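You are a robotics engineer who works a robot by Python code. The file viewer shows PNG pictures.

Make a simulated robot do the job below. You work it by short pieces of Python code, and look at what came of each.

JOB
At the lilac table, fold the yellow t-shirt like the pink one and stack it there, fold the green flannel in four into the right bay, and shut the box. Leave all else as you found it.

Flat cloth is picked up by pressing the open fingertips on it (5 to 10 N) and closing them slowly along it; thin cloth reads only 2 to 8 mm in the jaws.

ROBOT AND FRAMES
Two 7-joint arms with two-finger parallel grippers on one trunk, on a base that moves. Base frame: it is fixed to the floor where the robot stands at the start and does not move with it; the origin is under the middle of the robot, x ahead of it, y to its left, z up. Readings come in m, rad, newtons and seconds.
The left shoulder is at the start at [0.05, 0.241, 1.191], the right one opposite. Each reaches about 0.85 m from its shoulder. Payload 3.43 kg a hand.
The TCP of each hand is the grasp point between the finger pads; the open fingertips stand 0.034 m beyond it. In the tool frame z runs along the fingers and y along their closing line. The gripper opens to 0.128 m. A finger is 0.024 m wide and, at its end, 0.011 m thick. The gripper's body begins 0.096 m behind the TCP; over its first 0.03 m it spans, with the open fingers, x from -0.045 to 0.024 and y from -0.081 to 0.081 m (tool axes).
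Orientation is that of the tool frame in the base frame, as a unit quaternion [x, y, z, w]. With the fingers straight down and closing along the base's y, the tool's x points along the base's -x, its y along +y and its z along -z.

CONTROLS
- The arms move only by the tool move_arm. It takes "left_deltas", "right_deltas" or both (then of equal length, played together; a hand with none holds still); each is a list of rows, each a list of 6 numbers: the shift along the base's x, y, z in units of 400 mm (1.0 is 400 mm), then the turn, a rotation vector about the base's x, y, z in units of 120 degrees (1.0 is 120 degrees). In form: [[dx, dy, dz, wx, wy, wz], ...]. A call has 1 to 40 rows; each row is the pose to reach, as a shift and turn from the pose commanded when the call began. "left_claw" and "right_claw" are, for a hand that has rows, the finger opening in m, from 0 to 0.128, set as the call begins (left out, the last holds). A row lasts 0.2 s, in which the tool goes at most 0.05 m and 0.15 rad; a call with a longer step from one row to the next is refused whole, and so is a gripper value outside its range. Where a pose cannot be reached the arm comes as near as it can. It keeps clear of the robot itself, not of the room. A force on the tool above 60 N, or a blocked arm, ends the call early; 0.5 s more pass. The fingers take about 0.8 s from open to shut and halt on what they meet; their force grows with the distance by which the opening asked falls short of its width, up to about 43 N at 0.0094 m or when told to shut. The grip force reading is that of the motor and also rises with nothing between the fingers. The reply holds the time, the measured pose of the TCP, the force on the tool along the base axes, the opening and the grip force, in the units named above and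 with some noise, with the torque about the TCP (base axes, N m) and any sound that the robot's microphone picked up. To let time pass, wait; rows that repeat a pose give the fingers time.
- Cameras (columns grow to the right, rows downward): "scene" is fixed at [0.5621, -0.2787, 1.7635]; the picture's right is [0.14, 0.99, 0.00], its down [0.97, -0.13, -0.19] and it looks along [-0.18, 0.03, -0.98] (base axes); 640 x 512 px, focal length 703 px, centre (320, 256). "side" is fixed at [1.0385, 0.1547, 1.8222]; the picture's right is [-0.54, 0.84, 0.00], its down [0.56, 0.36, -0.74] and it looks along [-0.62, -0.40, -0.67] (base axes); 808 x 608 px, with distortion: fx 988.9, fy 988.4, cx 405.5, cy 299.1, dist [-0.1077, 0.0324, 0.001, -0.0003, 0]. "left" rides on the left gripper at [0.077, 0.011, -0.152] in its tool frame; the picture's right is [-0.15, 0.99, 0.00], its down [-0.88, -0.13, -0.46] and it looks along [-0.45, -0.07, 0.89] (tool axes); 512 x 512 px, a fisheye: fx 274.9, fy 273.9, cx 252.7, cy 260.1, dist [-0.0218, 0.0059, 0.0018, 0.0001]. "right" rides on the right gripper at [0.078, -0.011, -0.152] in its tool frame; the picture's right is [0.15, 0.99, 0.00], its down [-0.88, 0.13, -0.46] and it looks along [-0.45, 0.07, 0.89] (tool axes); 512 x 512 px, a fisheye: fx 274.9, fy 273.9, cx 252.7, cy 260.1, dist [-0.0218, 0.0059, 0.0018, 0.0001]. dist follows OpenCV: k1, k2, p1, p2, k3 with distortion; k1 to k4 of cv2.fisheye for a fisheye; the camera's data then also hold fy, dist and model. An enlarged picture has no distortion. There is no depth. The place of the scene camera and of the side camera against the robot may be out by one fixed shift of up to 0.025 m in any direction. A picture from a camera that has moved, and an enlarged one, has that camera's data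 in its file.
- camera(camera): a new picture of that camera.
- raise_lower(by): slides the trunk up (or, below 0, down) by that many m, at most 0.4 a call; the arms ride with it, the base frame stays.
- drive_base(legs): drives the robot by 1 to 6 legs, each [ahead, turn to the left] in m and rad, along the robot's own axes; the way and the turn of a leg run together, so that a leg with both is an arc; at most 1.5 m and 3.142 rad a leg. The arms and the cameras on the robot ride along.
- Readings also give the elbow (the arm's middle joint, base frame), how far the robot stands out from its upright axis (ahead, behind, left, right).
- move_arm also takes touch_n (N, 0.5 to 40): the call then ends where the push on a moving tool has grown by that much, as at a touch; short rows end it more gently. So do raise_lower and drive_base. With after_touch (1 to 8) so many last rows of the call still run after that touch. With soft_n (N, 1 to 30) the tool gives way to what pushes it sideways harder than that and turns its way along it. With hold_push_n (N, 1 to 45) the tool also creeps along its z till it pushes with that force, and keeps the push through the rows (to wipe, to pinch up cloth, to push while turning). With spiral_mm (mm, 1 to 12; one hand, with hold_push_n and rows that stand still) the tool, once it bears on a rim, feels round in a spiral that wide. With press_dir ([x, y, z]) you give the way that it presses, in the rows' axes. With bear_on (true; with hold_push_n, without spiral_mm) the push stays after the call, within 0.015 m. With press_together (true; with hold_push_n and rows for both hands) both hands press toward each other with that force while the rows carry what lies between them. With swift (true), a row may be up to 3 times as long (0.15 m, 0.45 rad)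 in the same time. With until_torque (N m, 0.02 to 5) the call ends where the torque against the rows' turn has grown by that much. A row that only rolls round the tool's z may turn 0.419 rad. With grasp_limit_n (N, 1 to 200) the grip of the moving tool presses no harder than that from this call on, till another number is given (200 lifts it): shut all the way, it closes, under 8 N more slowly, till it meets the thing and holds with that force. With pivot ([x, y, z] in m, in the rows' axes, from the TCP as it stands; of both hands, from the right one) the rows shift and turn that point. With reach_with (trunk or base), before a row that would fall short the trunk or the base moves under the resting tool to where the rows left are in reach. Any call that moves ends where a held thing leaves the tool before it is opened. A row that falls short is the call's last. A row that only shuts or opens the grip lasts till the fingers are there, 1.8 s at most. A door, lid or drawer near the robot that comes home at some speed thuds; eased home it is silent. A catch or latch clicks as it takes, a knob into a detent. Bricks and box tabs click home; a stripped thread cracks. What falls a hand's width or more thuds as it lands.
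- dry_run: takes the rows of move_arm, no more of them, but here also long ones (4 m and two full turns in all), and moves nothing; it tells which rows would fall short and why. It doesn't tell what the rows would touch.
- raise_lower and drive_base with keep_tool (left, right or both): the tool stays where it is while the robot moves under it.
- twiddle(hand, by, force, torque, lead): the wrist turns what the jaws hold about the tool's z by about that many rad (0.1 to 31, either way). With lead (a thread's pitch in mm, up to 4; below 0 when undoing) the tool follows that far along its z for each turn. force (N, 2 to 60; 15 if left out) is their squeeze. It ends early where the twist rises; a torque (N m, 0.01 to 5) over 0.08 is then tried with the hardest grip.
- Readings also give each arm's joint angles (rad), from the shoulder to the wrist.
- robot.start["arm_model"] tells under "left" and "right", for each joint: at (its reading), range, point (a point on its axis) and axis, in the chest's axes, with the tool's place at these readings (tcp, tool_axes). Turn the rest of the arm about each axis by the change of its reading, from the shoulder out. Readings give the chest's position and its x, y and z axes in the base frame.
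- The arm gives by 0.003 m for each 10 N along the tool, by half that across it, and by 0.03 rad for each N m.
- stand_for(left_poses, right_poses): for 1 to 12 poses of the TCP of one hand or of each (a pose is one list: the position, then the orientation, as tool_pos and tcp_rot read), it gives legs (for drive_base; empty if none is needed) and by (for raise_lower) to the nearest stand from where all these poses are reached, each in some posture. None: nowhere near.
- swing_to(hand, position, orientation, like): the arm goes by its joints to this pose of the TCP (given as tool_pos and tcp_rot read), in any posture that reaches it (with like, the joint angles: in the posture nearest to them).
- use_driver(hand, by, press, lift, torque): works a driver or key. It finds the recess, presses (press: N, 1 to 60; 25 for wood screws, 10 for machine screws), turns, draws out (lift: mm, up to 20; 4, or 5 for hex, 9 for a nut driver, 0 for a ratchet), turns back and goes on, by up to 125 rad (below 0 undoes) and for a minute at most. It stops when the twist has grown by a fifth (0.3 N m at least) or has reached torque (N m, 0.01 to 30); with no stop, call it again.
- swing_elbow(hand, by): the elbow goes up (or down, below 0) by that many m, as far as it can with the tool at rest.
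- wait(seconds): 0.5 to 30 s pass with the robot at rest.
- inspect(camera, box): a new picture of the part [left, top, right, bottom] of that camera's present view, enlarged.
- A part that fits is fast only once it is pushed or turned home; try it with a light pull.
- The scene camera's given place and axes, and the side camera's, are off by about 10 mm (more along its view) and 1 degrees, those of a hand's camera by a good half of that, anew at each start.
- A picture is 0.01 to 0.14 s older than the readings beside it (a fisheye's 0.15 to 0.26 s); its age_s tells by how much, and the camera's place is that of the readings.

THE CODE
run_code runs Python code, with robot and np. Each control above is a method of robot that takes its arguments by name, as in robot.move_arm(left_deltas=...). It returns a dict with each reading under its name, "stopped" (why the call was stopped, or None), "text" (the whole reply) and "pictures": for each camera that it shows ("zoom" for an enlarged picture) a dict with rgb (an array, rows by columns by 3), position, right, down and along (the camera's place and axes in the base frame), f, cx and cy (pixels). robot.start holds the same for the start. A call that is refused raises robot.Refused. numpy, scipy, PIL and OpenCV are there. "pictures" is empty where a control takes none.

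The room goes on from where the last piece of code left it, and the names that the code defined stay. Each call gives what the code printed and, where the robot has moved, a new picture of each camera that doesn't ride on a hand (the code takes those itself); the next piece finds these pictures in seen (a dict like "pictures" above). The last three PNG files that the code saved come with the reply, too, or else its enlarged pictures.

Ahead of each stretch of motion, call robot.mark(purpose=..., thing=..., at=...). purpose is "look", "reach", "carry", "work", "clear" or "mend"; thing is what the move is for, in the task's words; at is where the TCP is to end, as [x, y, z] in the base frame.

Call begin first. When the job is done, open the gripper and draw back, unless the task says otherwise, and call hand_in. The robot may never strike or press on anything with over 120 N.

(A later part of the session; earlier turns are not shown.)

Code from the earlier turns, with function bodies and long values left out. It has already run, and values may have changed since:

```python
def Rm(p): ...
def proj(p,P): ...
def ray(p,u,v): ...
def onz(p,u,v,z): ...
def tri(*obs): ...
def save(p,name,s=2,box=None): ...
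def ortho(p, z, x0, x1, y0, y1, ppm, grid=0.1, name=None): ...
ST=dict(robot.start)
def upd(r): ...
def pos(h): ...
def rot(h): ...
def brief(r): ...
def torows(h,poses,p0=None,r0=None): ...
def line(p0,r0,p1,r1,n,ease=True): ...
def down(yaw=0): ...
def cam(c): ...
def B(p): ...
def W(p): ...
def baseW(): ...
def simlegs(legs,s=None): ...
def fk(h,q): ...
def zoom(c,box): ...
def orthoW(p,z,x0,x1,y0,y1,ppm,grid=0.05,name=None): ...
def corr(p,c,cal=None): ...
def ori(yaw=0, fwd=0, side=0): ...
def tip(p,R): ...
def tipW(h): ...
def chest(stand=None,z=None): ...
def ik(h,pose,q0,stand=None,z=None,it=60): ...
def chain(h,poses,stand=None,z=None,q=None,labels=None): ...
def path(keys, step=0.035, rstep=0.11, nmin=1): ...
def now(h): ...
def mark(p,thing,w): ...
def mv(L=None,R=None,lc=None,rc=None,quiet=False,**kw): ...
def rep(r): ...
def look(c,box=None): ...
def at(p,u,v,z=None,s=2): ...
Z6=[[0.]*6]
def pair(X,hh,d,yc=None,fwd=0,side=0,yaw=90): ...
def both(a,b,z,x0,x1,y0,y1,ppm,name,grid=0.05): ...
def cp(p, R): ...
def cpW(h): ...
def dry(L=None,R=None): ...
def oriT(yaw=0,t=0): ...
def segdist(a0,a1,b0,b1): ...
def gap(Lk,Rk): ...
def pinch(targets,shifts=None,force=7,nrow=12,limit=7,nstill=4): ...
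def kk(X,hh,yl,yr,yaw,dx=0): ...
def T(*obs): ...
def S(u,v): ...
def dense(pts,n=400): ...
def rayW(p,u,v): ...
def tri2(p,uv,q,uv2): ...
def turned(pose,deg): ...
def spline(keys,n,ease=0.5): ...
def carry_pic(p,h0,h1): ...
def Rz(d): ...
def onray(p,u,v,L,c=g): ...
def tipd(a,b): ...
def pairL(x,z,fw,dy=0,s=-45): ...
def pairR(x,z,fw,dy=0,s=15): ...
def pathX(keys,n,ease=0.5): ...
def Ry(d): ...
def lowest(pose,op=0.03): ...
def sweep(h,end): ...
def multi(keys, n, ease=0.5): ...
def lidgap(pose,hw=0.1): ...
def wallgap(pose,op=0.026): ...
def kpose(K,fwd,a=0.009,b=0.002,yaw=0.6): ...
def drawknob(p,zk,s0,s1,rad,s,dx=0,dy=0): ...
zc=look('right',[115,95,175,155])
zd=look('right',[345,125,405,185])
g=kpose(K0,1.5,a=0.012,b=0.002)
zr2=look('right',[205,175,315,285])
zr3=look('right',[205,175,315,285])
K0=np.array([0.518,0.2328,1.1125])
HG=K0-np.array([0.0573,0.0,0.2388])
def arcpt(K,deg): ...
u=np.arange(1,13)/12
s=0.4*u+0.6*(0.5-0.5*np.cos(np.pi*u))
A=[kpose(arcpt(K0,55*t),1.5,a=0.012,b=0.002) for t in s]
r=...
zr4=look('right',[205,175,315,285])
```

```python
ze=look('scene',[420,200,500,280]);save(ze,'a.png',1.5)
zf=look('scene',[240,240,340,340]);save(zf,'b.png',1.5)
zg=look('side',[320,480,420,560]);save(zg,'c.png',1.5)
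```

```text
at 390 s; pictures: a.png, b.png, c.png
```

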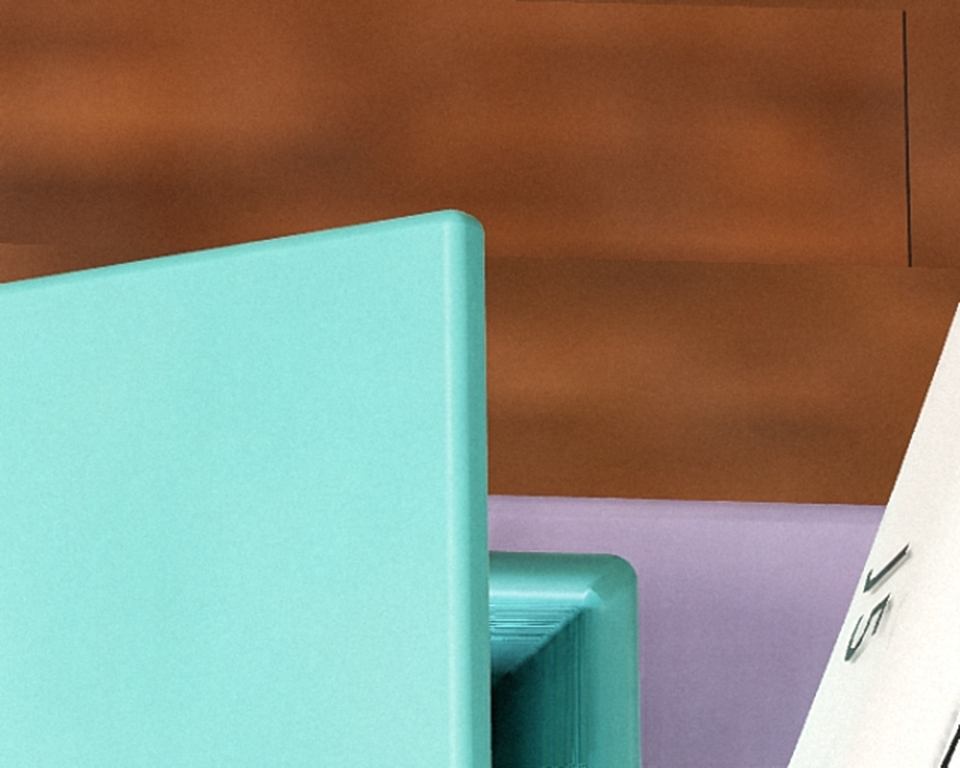

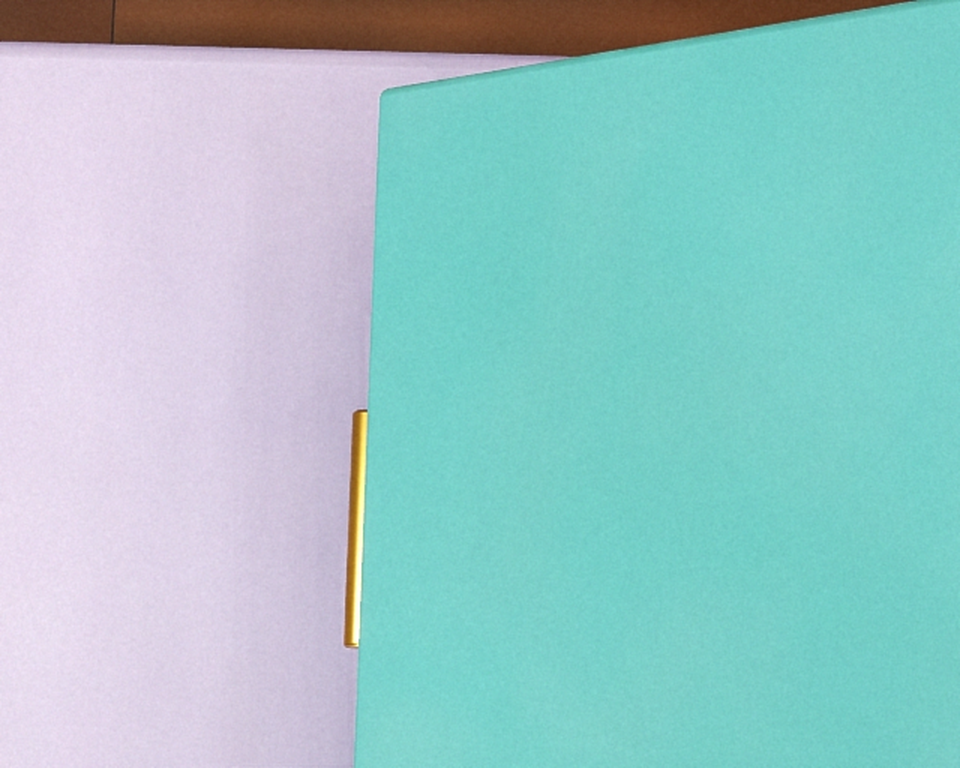

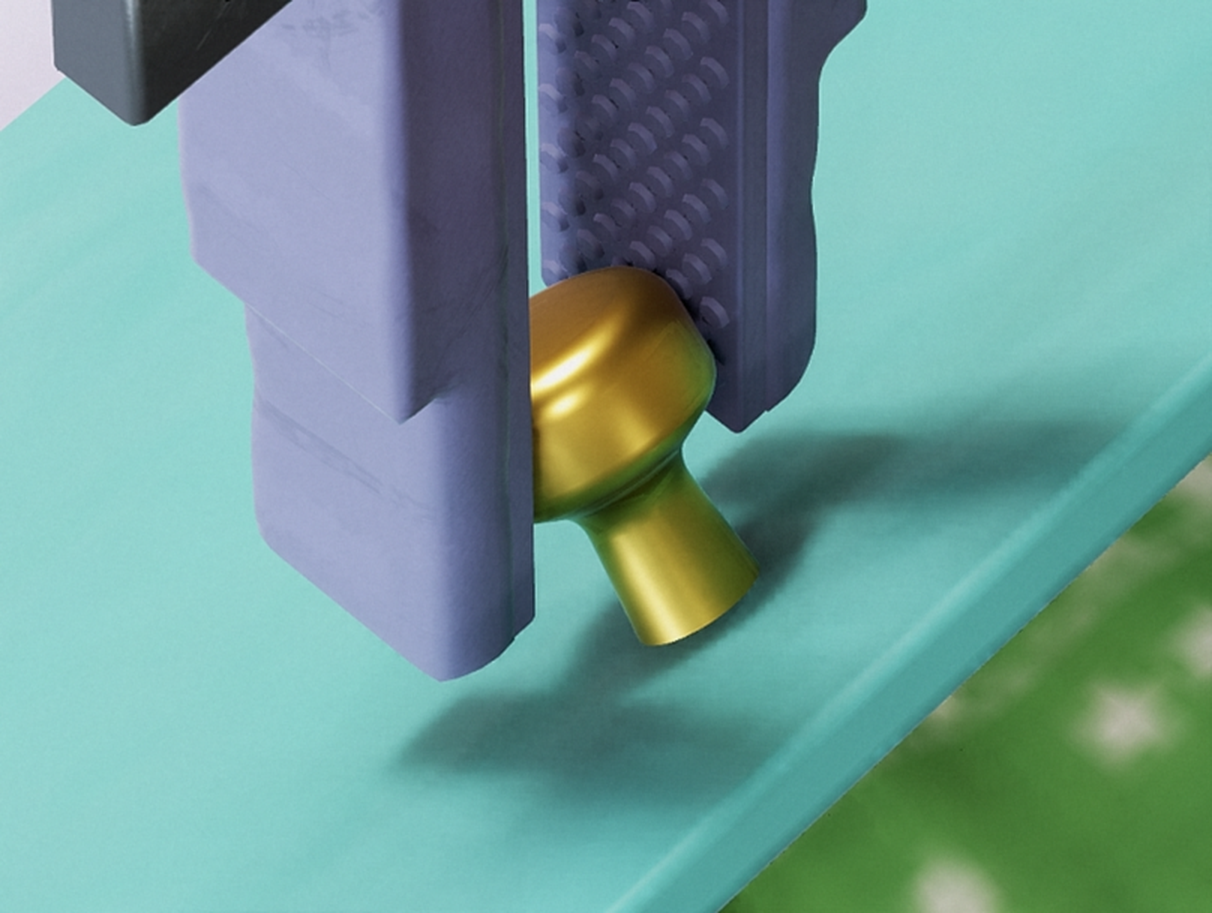

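```python
print('pin',at(zf,357,530,0.869,1.5),'rim corner',at(ze,637,556,0.864,1.5))
for z in(1.04,1.05,1.06,1.07):
    q=at(ze,452,209,z,1.5);print(z,np.round(q,4),'r',np.hypot(q[0]-0.4615,z-0.869),'ang',np.degrees(np.arctan2(z-0.869,0.4615-q[0])))
p,R=now('right');w=ST['right_width']
for sy in(-1,1):
    q=p+R.apply([0.012,sy*w/2,0.034]);print(np.round(W(q),4),np.round(proj(zg,q)[0]*1.5))
print('K model in side',proj(zg,B(arcpt(K0,55)))*1.5, arcpt(K0,55))
print(T((zr4,491,590),(zg,612*4/3,392*4/3)))
```

```text
pin [0.4605 0.1023 0.869 ] rim corner [0.1959 0.024  0.864 ]
1.04 [0.2539 0.0223 1.04  ] r 0.2689841099669555 ang 39.473798287885025
1.05 [0.2557 0.025  1.05  ] r 0.27405595131446275 ang 41.33413092715321
1.06 [0.2576 0.0276 1.06  ] r 0.279406048419318 ang 43.125049494514116
1.07 [0.2594 0.0303 1.07  ] r 0.2850187322650644 ang 44.847062134501385
[0.2895 0.2186 1.0434] [727. 406.]
[0.2892 0.2424 1.0435] [532. 580.]
K model in side [[554.3846 333.8364]] [0.298  0.2304 1.0576]
(array([0.2937, 0.2304, 1.0561]), [0.0024, 0.0024])
at 390 s; pictures: none, as the robot has not moved
```

```python
H2=np.array([0.4615,0.2326,0.8735]);Kn=np.array([0.295,0.2305,1.056])
tnow=tipW('right');off=W(A[-1][0]+A[-1][1].apply([0,0,0.034]))-Kn;print(off)
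r0=np.hypot(*(Kn-H2)[[0,2]]);a0=np.degrees(np.arctan2(Kn[2]-H2[2],H2[0]-Kn[0]));print(r0,a0)
def kp(a):
    rr=r0-0.0015*min(1,(a0-a)/12)
    x=-rr*np.cos(np.radians(a))
    K=np.array([H2[0]+x,Kn[1]+0.011*(H2[0]+x-Kn[0]),H2[2]+rr*np.sin(np.radians(a))])
    return tip(K+off,ori(0.6,1.5,0))
u=np.arange(1,12)/11;s=0.3*u+0.7*(0.5-0.5*np.cos(np.pi*u))
A2=[kp(a0+(10-a0)*t) for t in s];A3=[kp(a) for a in np.linspace(10,3.8,9)[1:]]
if dry(R=A2+A3):
    r=mv(R=A2)
    if r['stopped'] is None and ST['right_width']>0.02 and np.linalg.norm(ST['right_force'])<20:
        r=mv(R=A3,touch_n=5)
        print(r['text'][:900])
zr5=look('right',[175,125,345,295]); save(zr5,'a.png')
save(look('left'),'b.png')
```

```text
[ 0.0053 -0.0001 -0.0103]
0.24703947053052072 47.62490264048114
dry: every row is in reach
t 393.1 stopped None base [-0.167  0.41  16.692] chest z 1.2302
   left tip [0.1297 0.8447 0.9904] F [0.7 1.2 1.8] w 0.0359 g 0.1 q [ 1.76  1.37 -1.78  1.75  2.04 -1.39  1.57]
   right tip [0.2258 0.2291 0.908 ] F [ 5.4 -1.8 -1.2] w 0.0234 g 17.0 q [ 1.5   1.29 -1.7   2.33  1.39 -1.44  1.34]
   * right joints allow a turn about the tool's z of [1.571, -4.363]
t 394.8 stopped stopped in row 6 (right hand): the force on the tool changed by as much as was asked; the commanded pose now lies on the row's line, as far along as the tool got base [-0.167  0.41  16.692] chest z 1.2301
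   left tip [0.1295 0.8448 0.9904] F [-0.3  1.1  3.1] w 0.0359 g 0.1 q [ 1.76  1.37 -1.78  1.75  2.04 -1.4   1.57]
   right tip [0.2237 0.2288 0.8929] F [ 7.1 -1.  -1.3] w 0.0234 g 17.0 q [ 1.46  1.28 -1.72  2.33  1.34 -1.4   1.35]
   * right joints allow a turn about the tool's z of [1.571, -4.363]
   * stopped in row 6 (right hand) the force on the tool changed by as much as was asked; the commanded pose now lies on the row's line, as far along as the tool got
t: 394.8
left_tool_pos: [1.2479, -0.123, 1.0209]
left_tcp_rot: [0.104, 0.969, -0.042, -0.222]
left_force: [1.1, 0.1, 3.1]
left_wrist_torque: [0.23, -0.04, -0.43]
left_width: 0.0359
left_grasp_force: 0.1
left_joint angles: [1.765, 1.368, -1.785, 1.751, 2.04, -1.395, 1.571]
left_elbow: [1.409, 0.181, 1.242]
right_tool_pos: [0.6103, -0.109, 0.9269]
right_tcp_rot: [0.763, 0.646, -0.013, 0.009]
right_force: [-2.2, -6.8, -1.3]
right_wrist_torque: [0.12, -0.3, 0.13]
right_width: 0.0234
right_grasp_force: 17.0
right_joint angles: [1.461, 1.283, -1.721, 2.328, 1.34, -1.405, 1.354]
right_elbow: [0.346, 0.028, 1.215]
right joints allow a turn about the tool's z of: [1.571, -4.363]
trunk travel left (down, up): [-0.401, 0.0]
robot x, y, heading: [0.8559, 0.243, -1.454]
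stands out: [0.48, 0.28, 0.6, 0.6]
chest position: [0.8562, 0.246, 1.2301]
chest axes: [[0.119, -0.9929, -0.0006], [0.9929, 0.119, 0
at 395 s; pictures: scene, side, a.png, b.png
```

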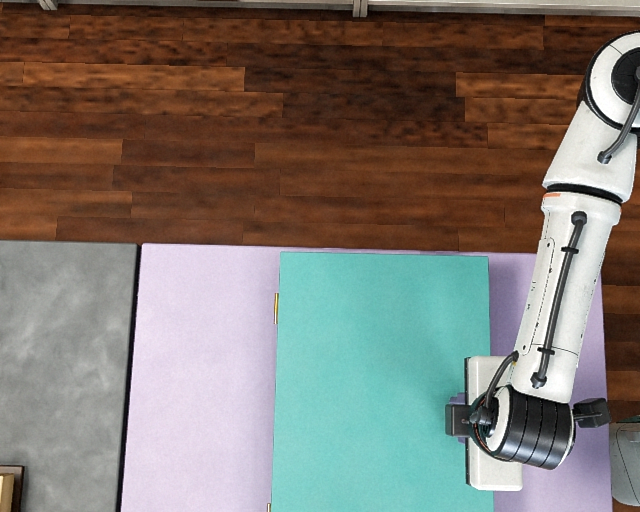

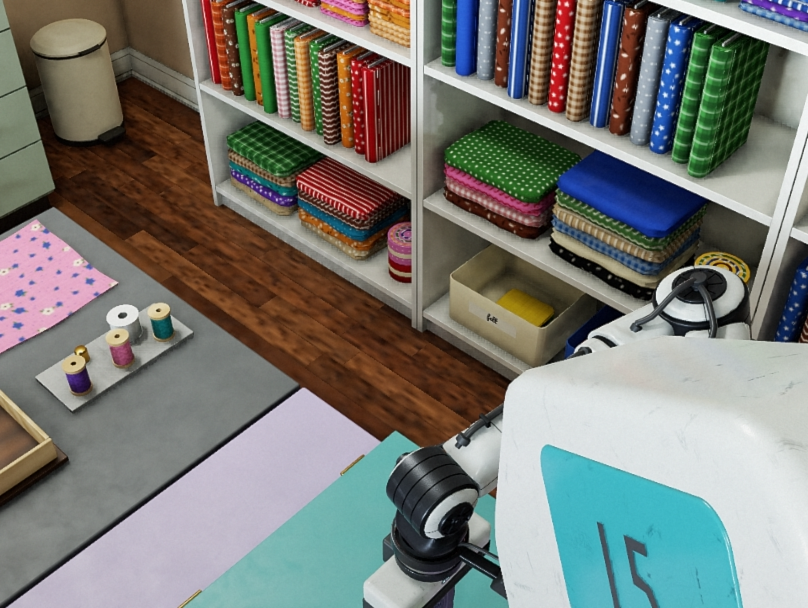

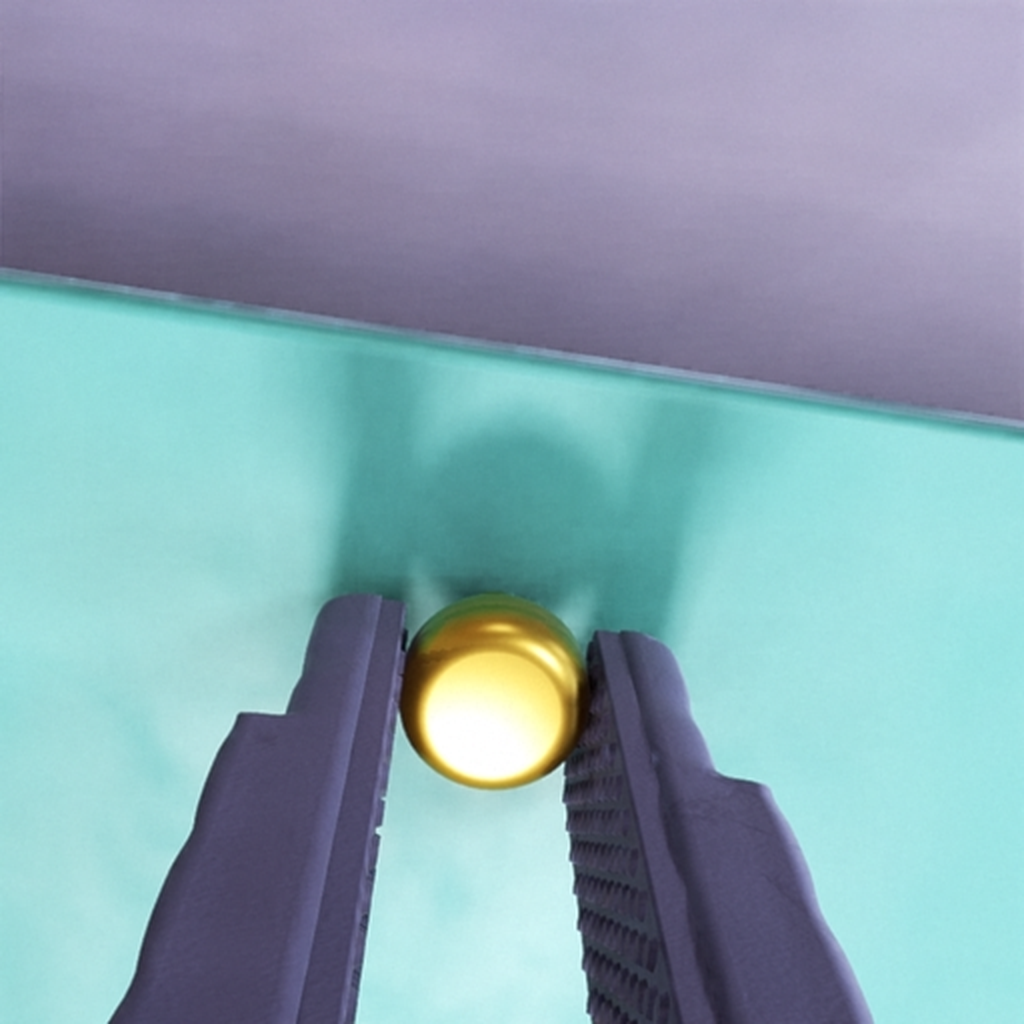

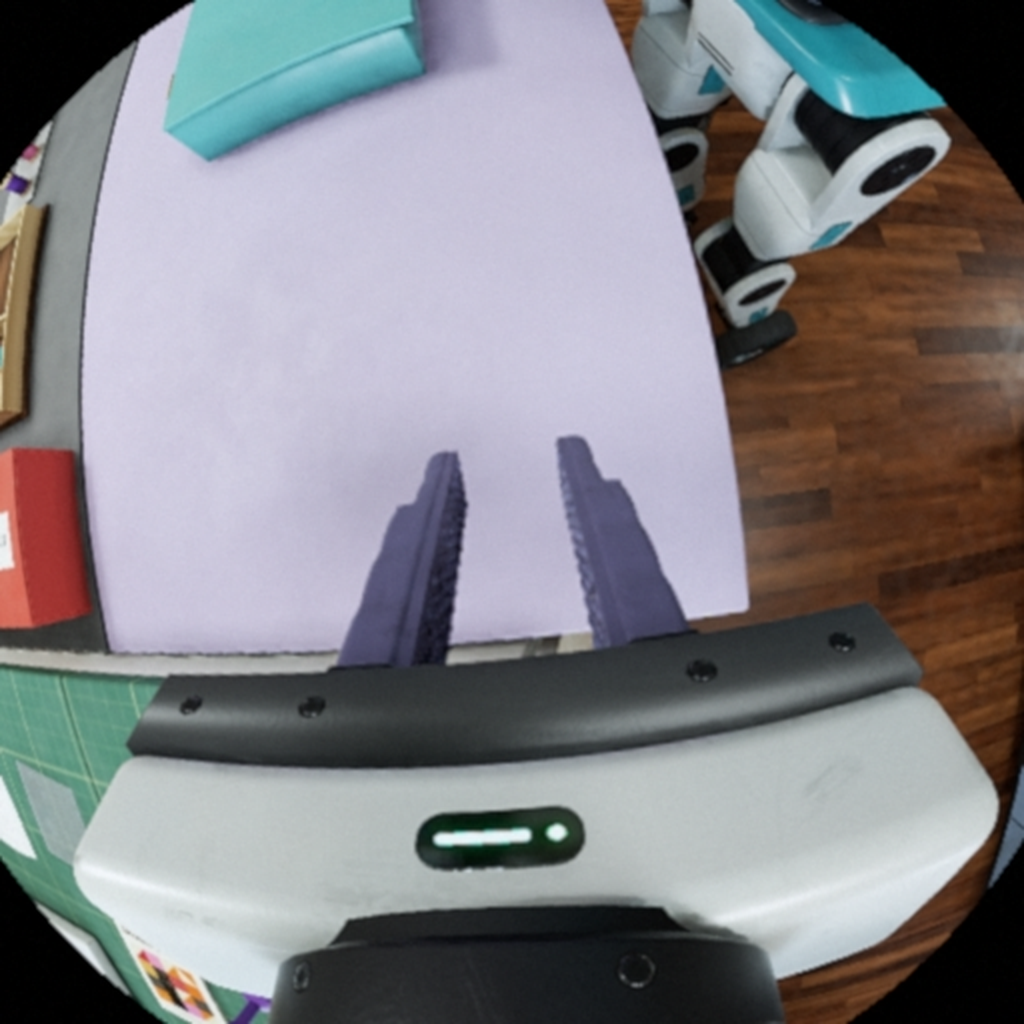

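```python
zl=look('left',[150,0,230,60]);save(zl,'a.png',2)
zl2=look('left',[70,0,230,100]);save(zl2,'b.png',2)
ze=look('scene',[440,220,520,300]);save(ze,'c.png',1.5)
```

```text
at 395 s; pictures: a.png, b.png, c.png
```

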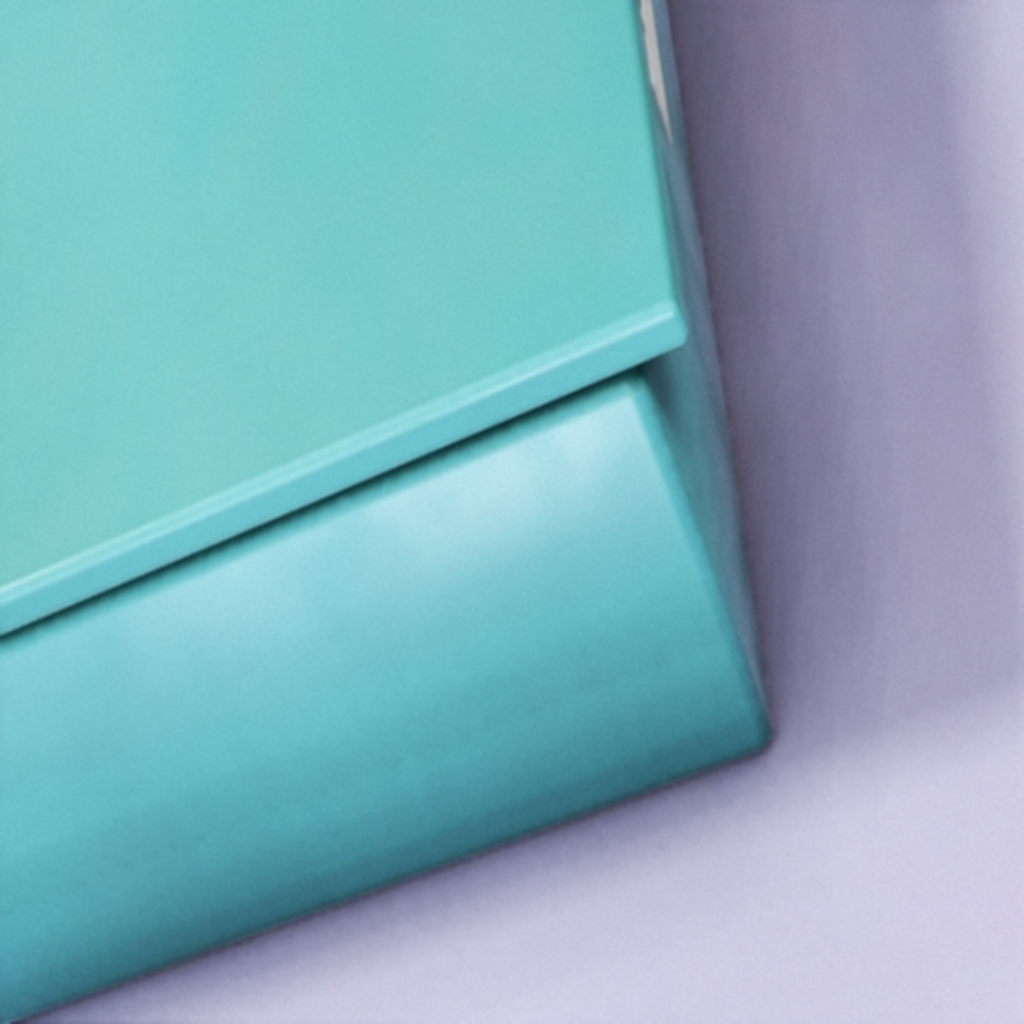

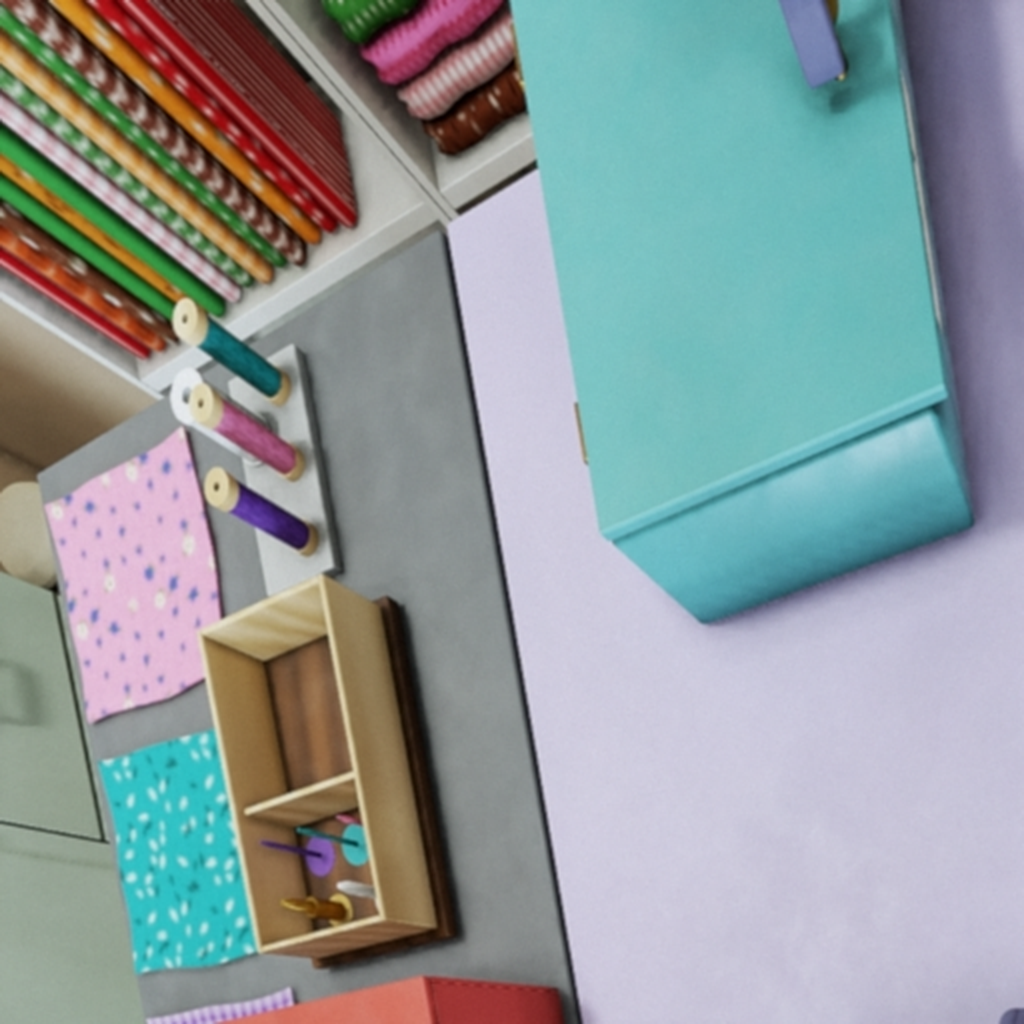

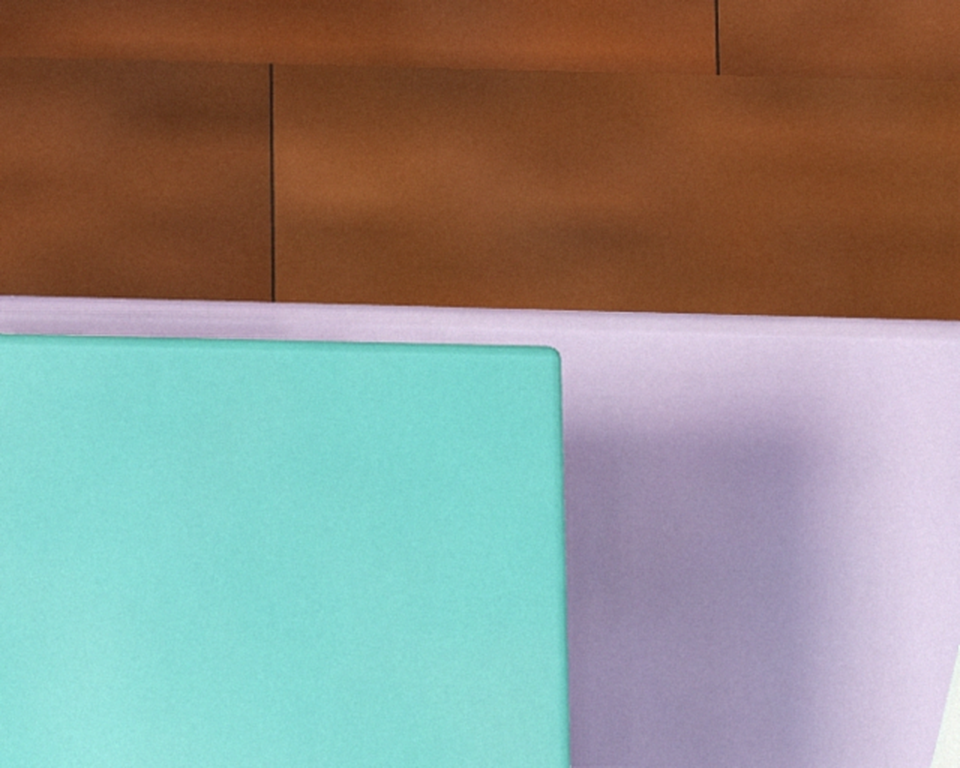

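```python
t0=tipW('right');R0=ori(0.6,1.5,0)
g1=tip(t0+[0.0005,0,-0.0035],R0)
mark('work','box lid',W(g1[0]))
r=mv(R=line(*now('right'),*g1,2))
print([ (k,v) for k,v in r.items() if 'sound' in k or 'hear' in k])
zl=look('left',[150,0,230,60]);save(zl,'a.png',2)
```

```text
t 395.4 stopped None base [-0.167  0.41  16.692] chest z 1.2303
   left tip [0.1295 0.8447 0.9907] F [-0.9  0.9  2.8] w 0.0359 g 0.0 q [ 1.76  1.37 -1.78  1.75  2.04 -1.39  1.57]
   right tip [0.2235 0.2288 0.8921] F [ 6.  -2.   3.5] w 0.0234 g 16.7 q [ 1.46  1.28 -1.72  2.32  1.35 -1.4   1.35]
   * right joints allow a turn about the tool's z of [1.571, -4.363]
[]
at 395 s; pictures: scene, side, a.png
```

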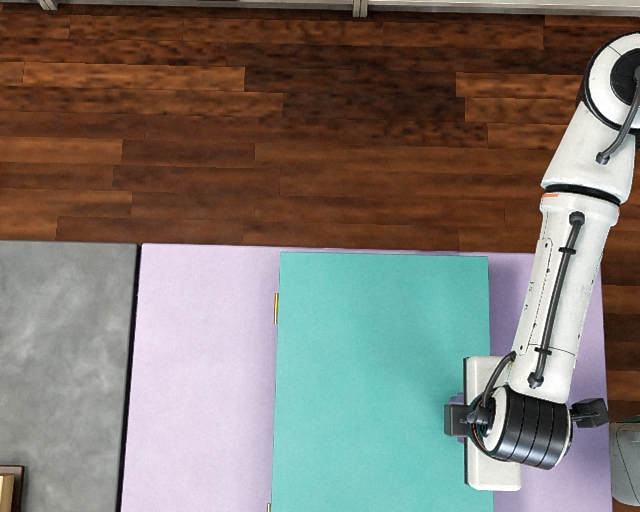

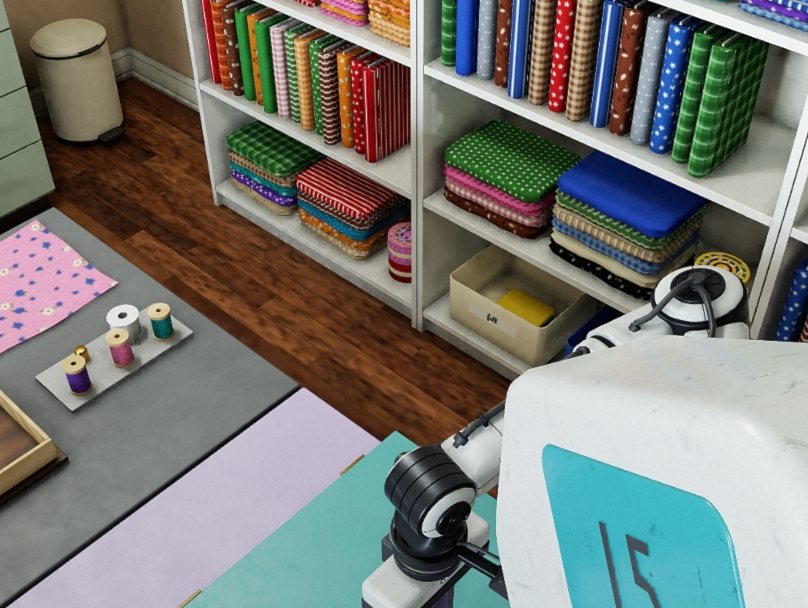

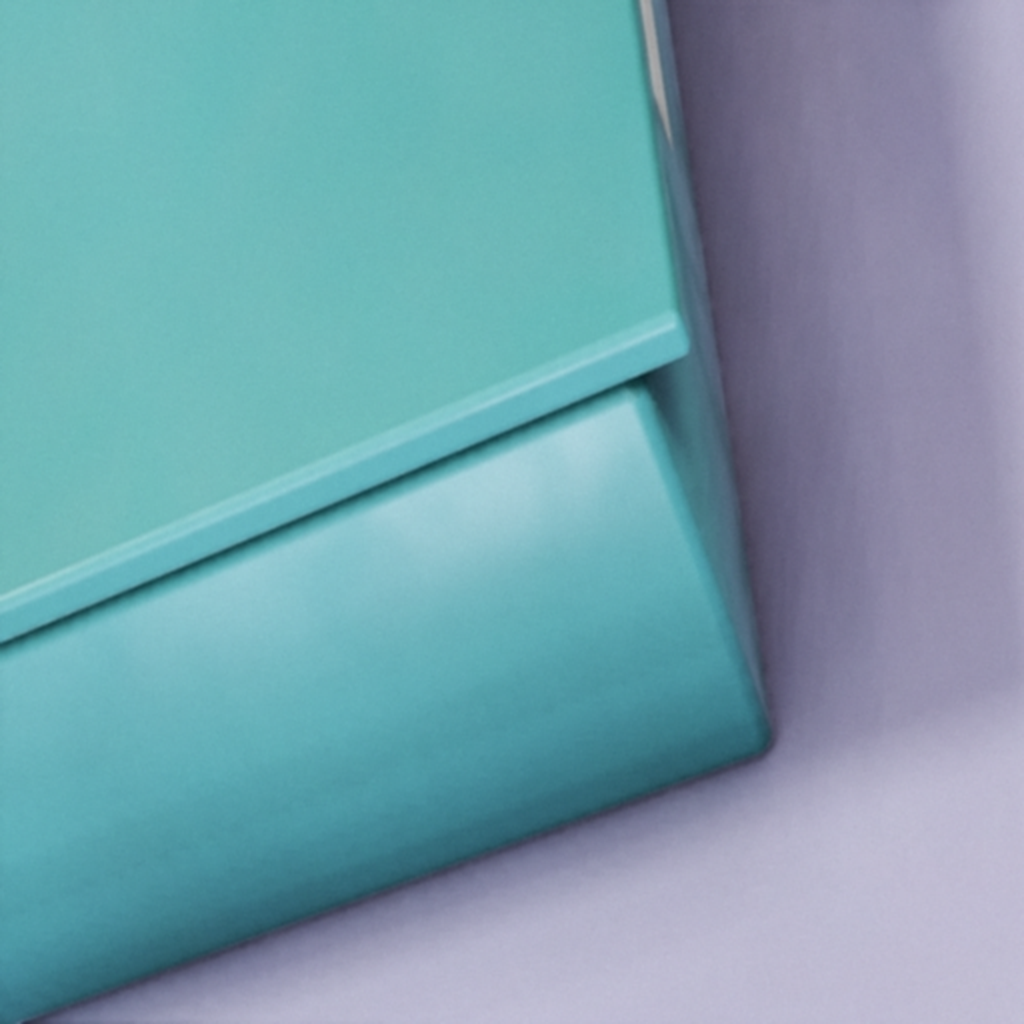

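```python
t0=tipW('right')
g2=tip([0.235,0.225,1.02],ori(0.6,1.5,0))
mark('clear','box lid knob',W(g2[0]))
c=now('right')
rows=[c,c,c]+line(*c,*g2,6)
if dry(R=rows):
    r=mv(R=rows,rc=0.06,grasp_limit_n=200)
zl=look('left',[150,0,230,60]);save(zl,'a.png',2)
zl2=look('left',[70,20,170,100]);save(zl2,'b.png',2)
pr=look('right');save(pr,'c.png')
```

```text
dry: every row is in reach
t 399.1 stopped None base [-0.167  0.41  16.692] chest z 1.2302
   left tip [0.1293 0.8447 0.9915] F [0.4 1.1 2.1] w 0.0359 g 0.1 q [ 1.77  1.37 -1.78  1.75  2.04 -1.4   1.57]
   right tip [0.2326 0.2252 1.0175] F [-0.6 -1.1 -0.9] w 0.0605 g 0.0 q [ 1.69  1.29 -1.48  2.29  1.72 -1.7   1.29]
   * right joints allow a turn about the tool's z of [1.571, -4.189]
at 399 s; pictures: scene, side, a.png, b.png, c.png
```

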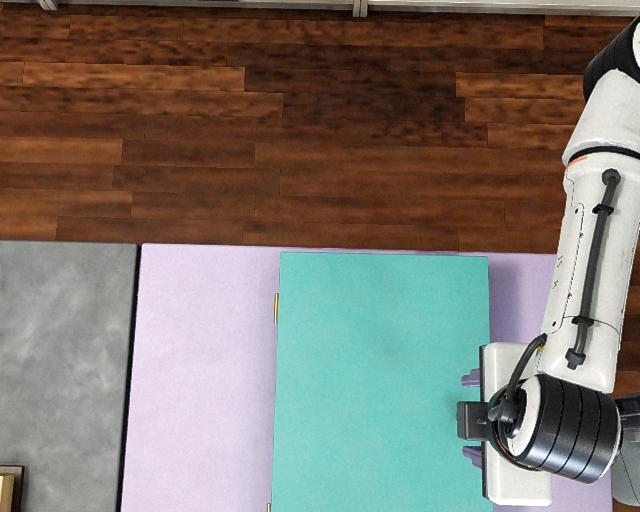

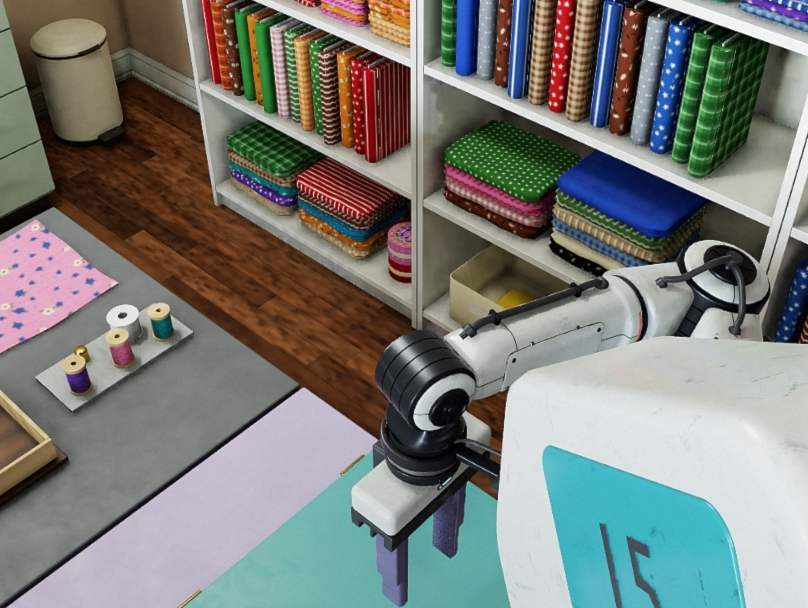

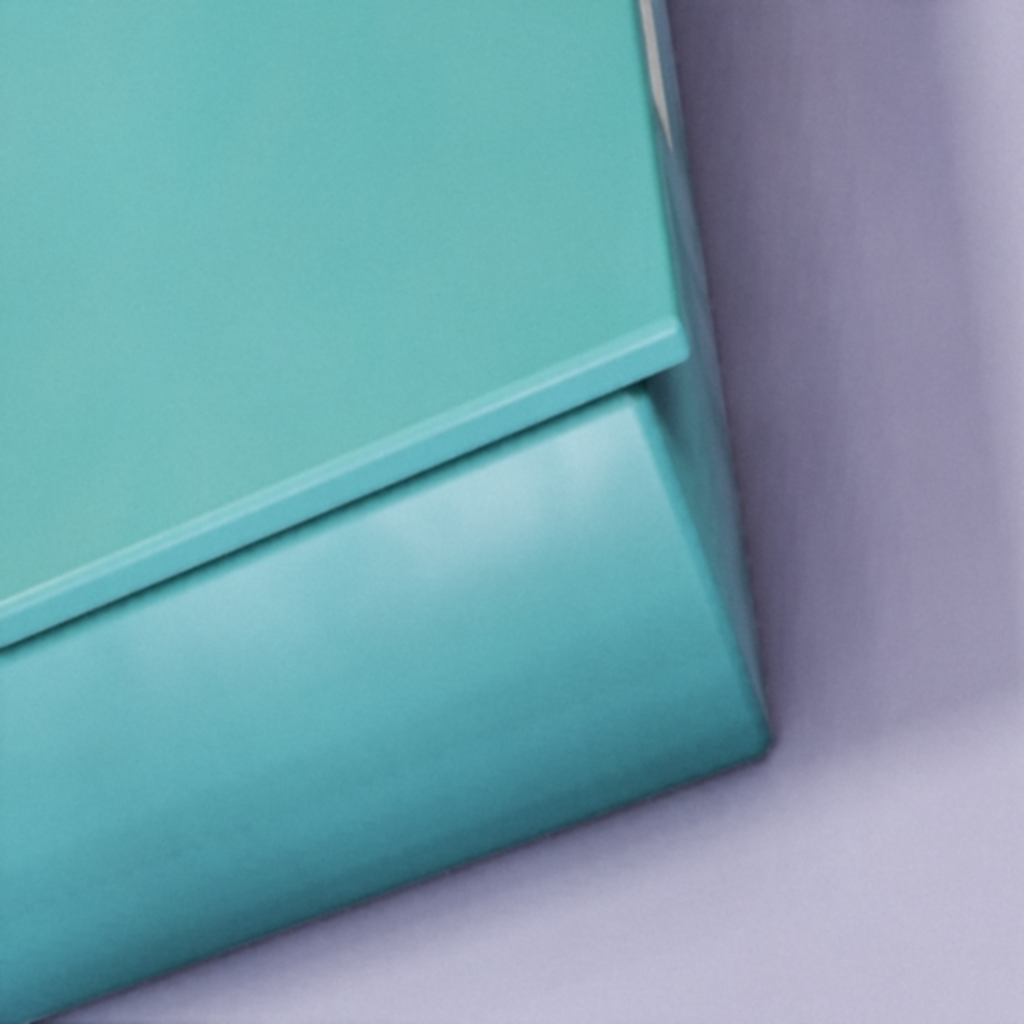

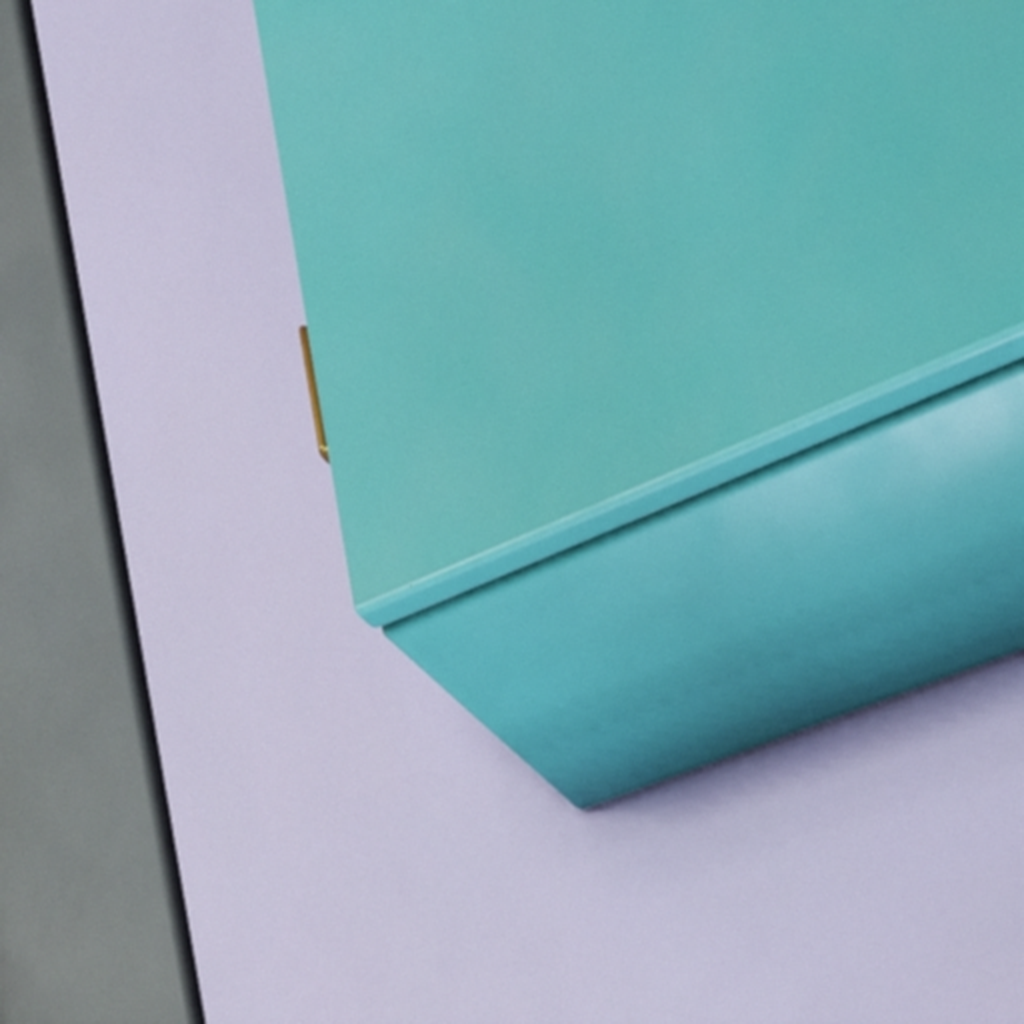

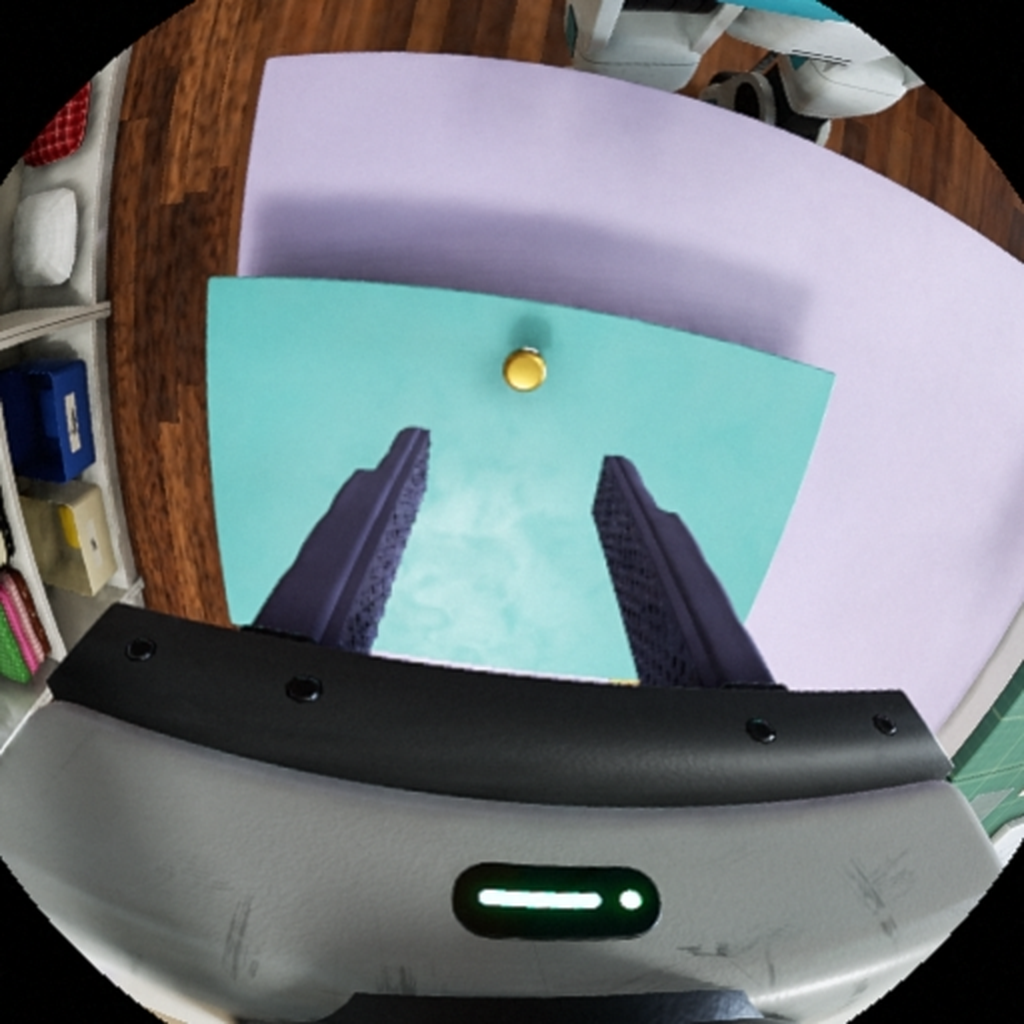

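```python
bf=at(zl,768,757,0.80);bb=at(zl2,587,811,0.80);print('box bottom corners',np.round(bf,4),np.round(bb,4))
def onplane(p,u,v):
    a=at(p,u,v,0.80);b=at(p,u,v,0.90);d=(bb-bf);n=np.array([-d[1],d[0],0])
    t=((bf-a)@n)/((b-a)@n);return np.round(a+t*(b-a),4)
print('lid lower edge front',onplane(zl,690,359),'back',onplane(zl2,378,628))
zf=look('scene',[240,240,340,340]);ze=look('scene',[440,220,520,300])
print('lid front right corner',at(ze,560,347,0.872,1.5))
ps=look('scene');print('pin now',at(ps,276,308.5,0.869,1))
```

```text
box bottom corners [0.1915 0.4354 0.8   ] [0.4422 0.4393 0.8   ]
lid lower edge front [0.1782 0.4352 0.8758] back [0.4444 0.4393 0.876 ]
lid front right corner [0.1819 0.0227 0.872 ]
pin now [0.4579 0.1016 0.869 ]
at 399 s; pictures: 549_zoom.png, 550_zoom.png
```

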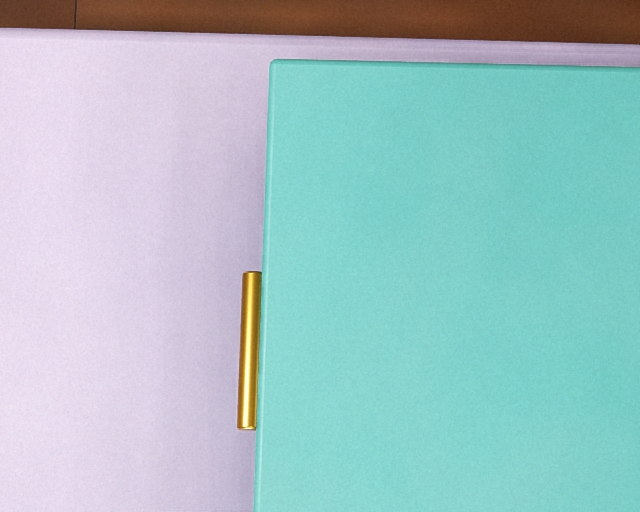

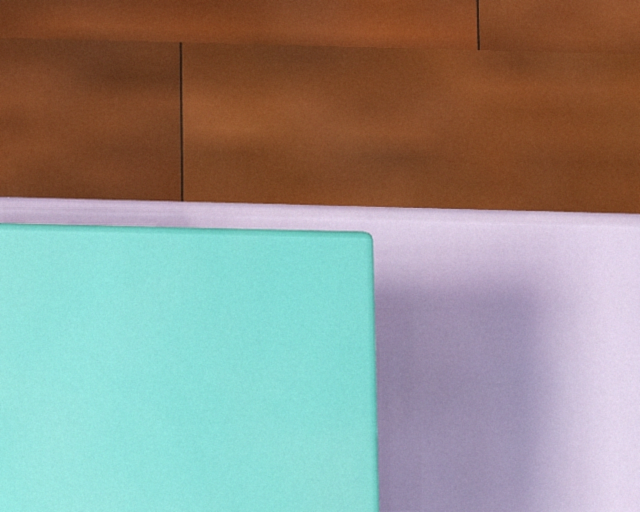

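Request:
hand_in()

```text
Handed in.
```

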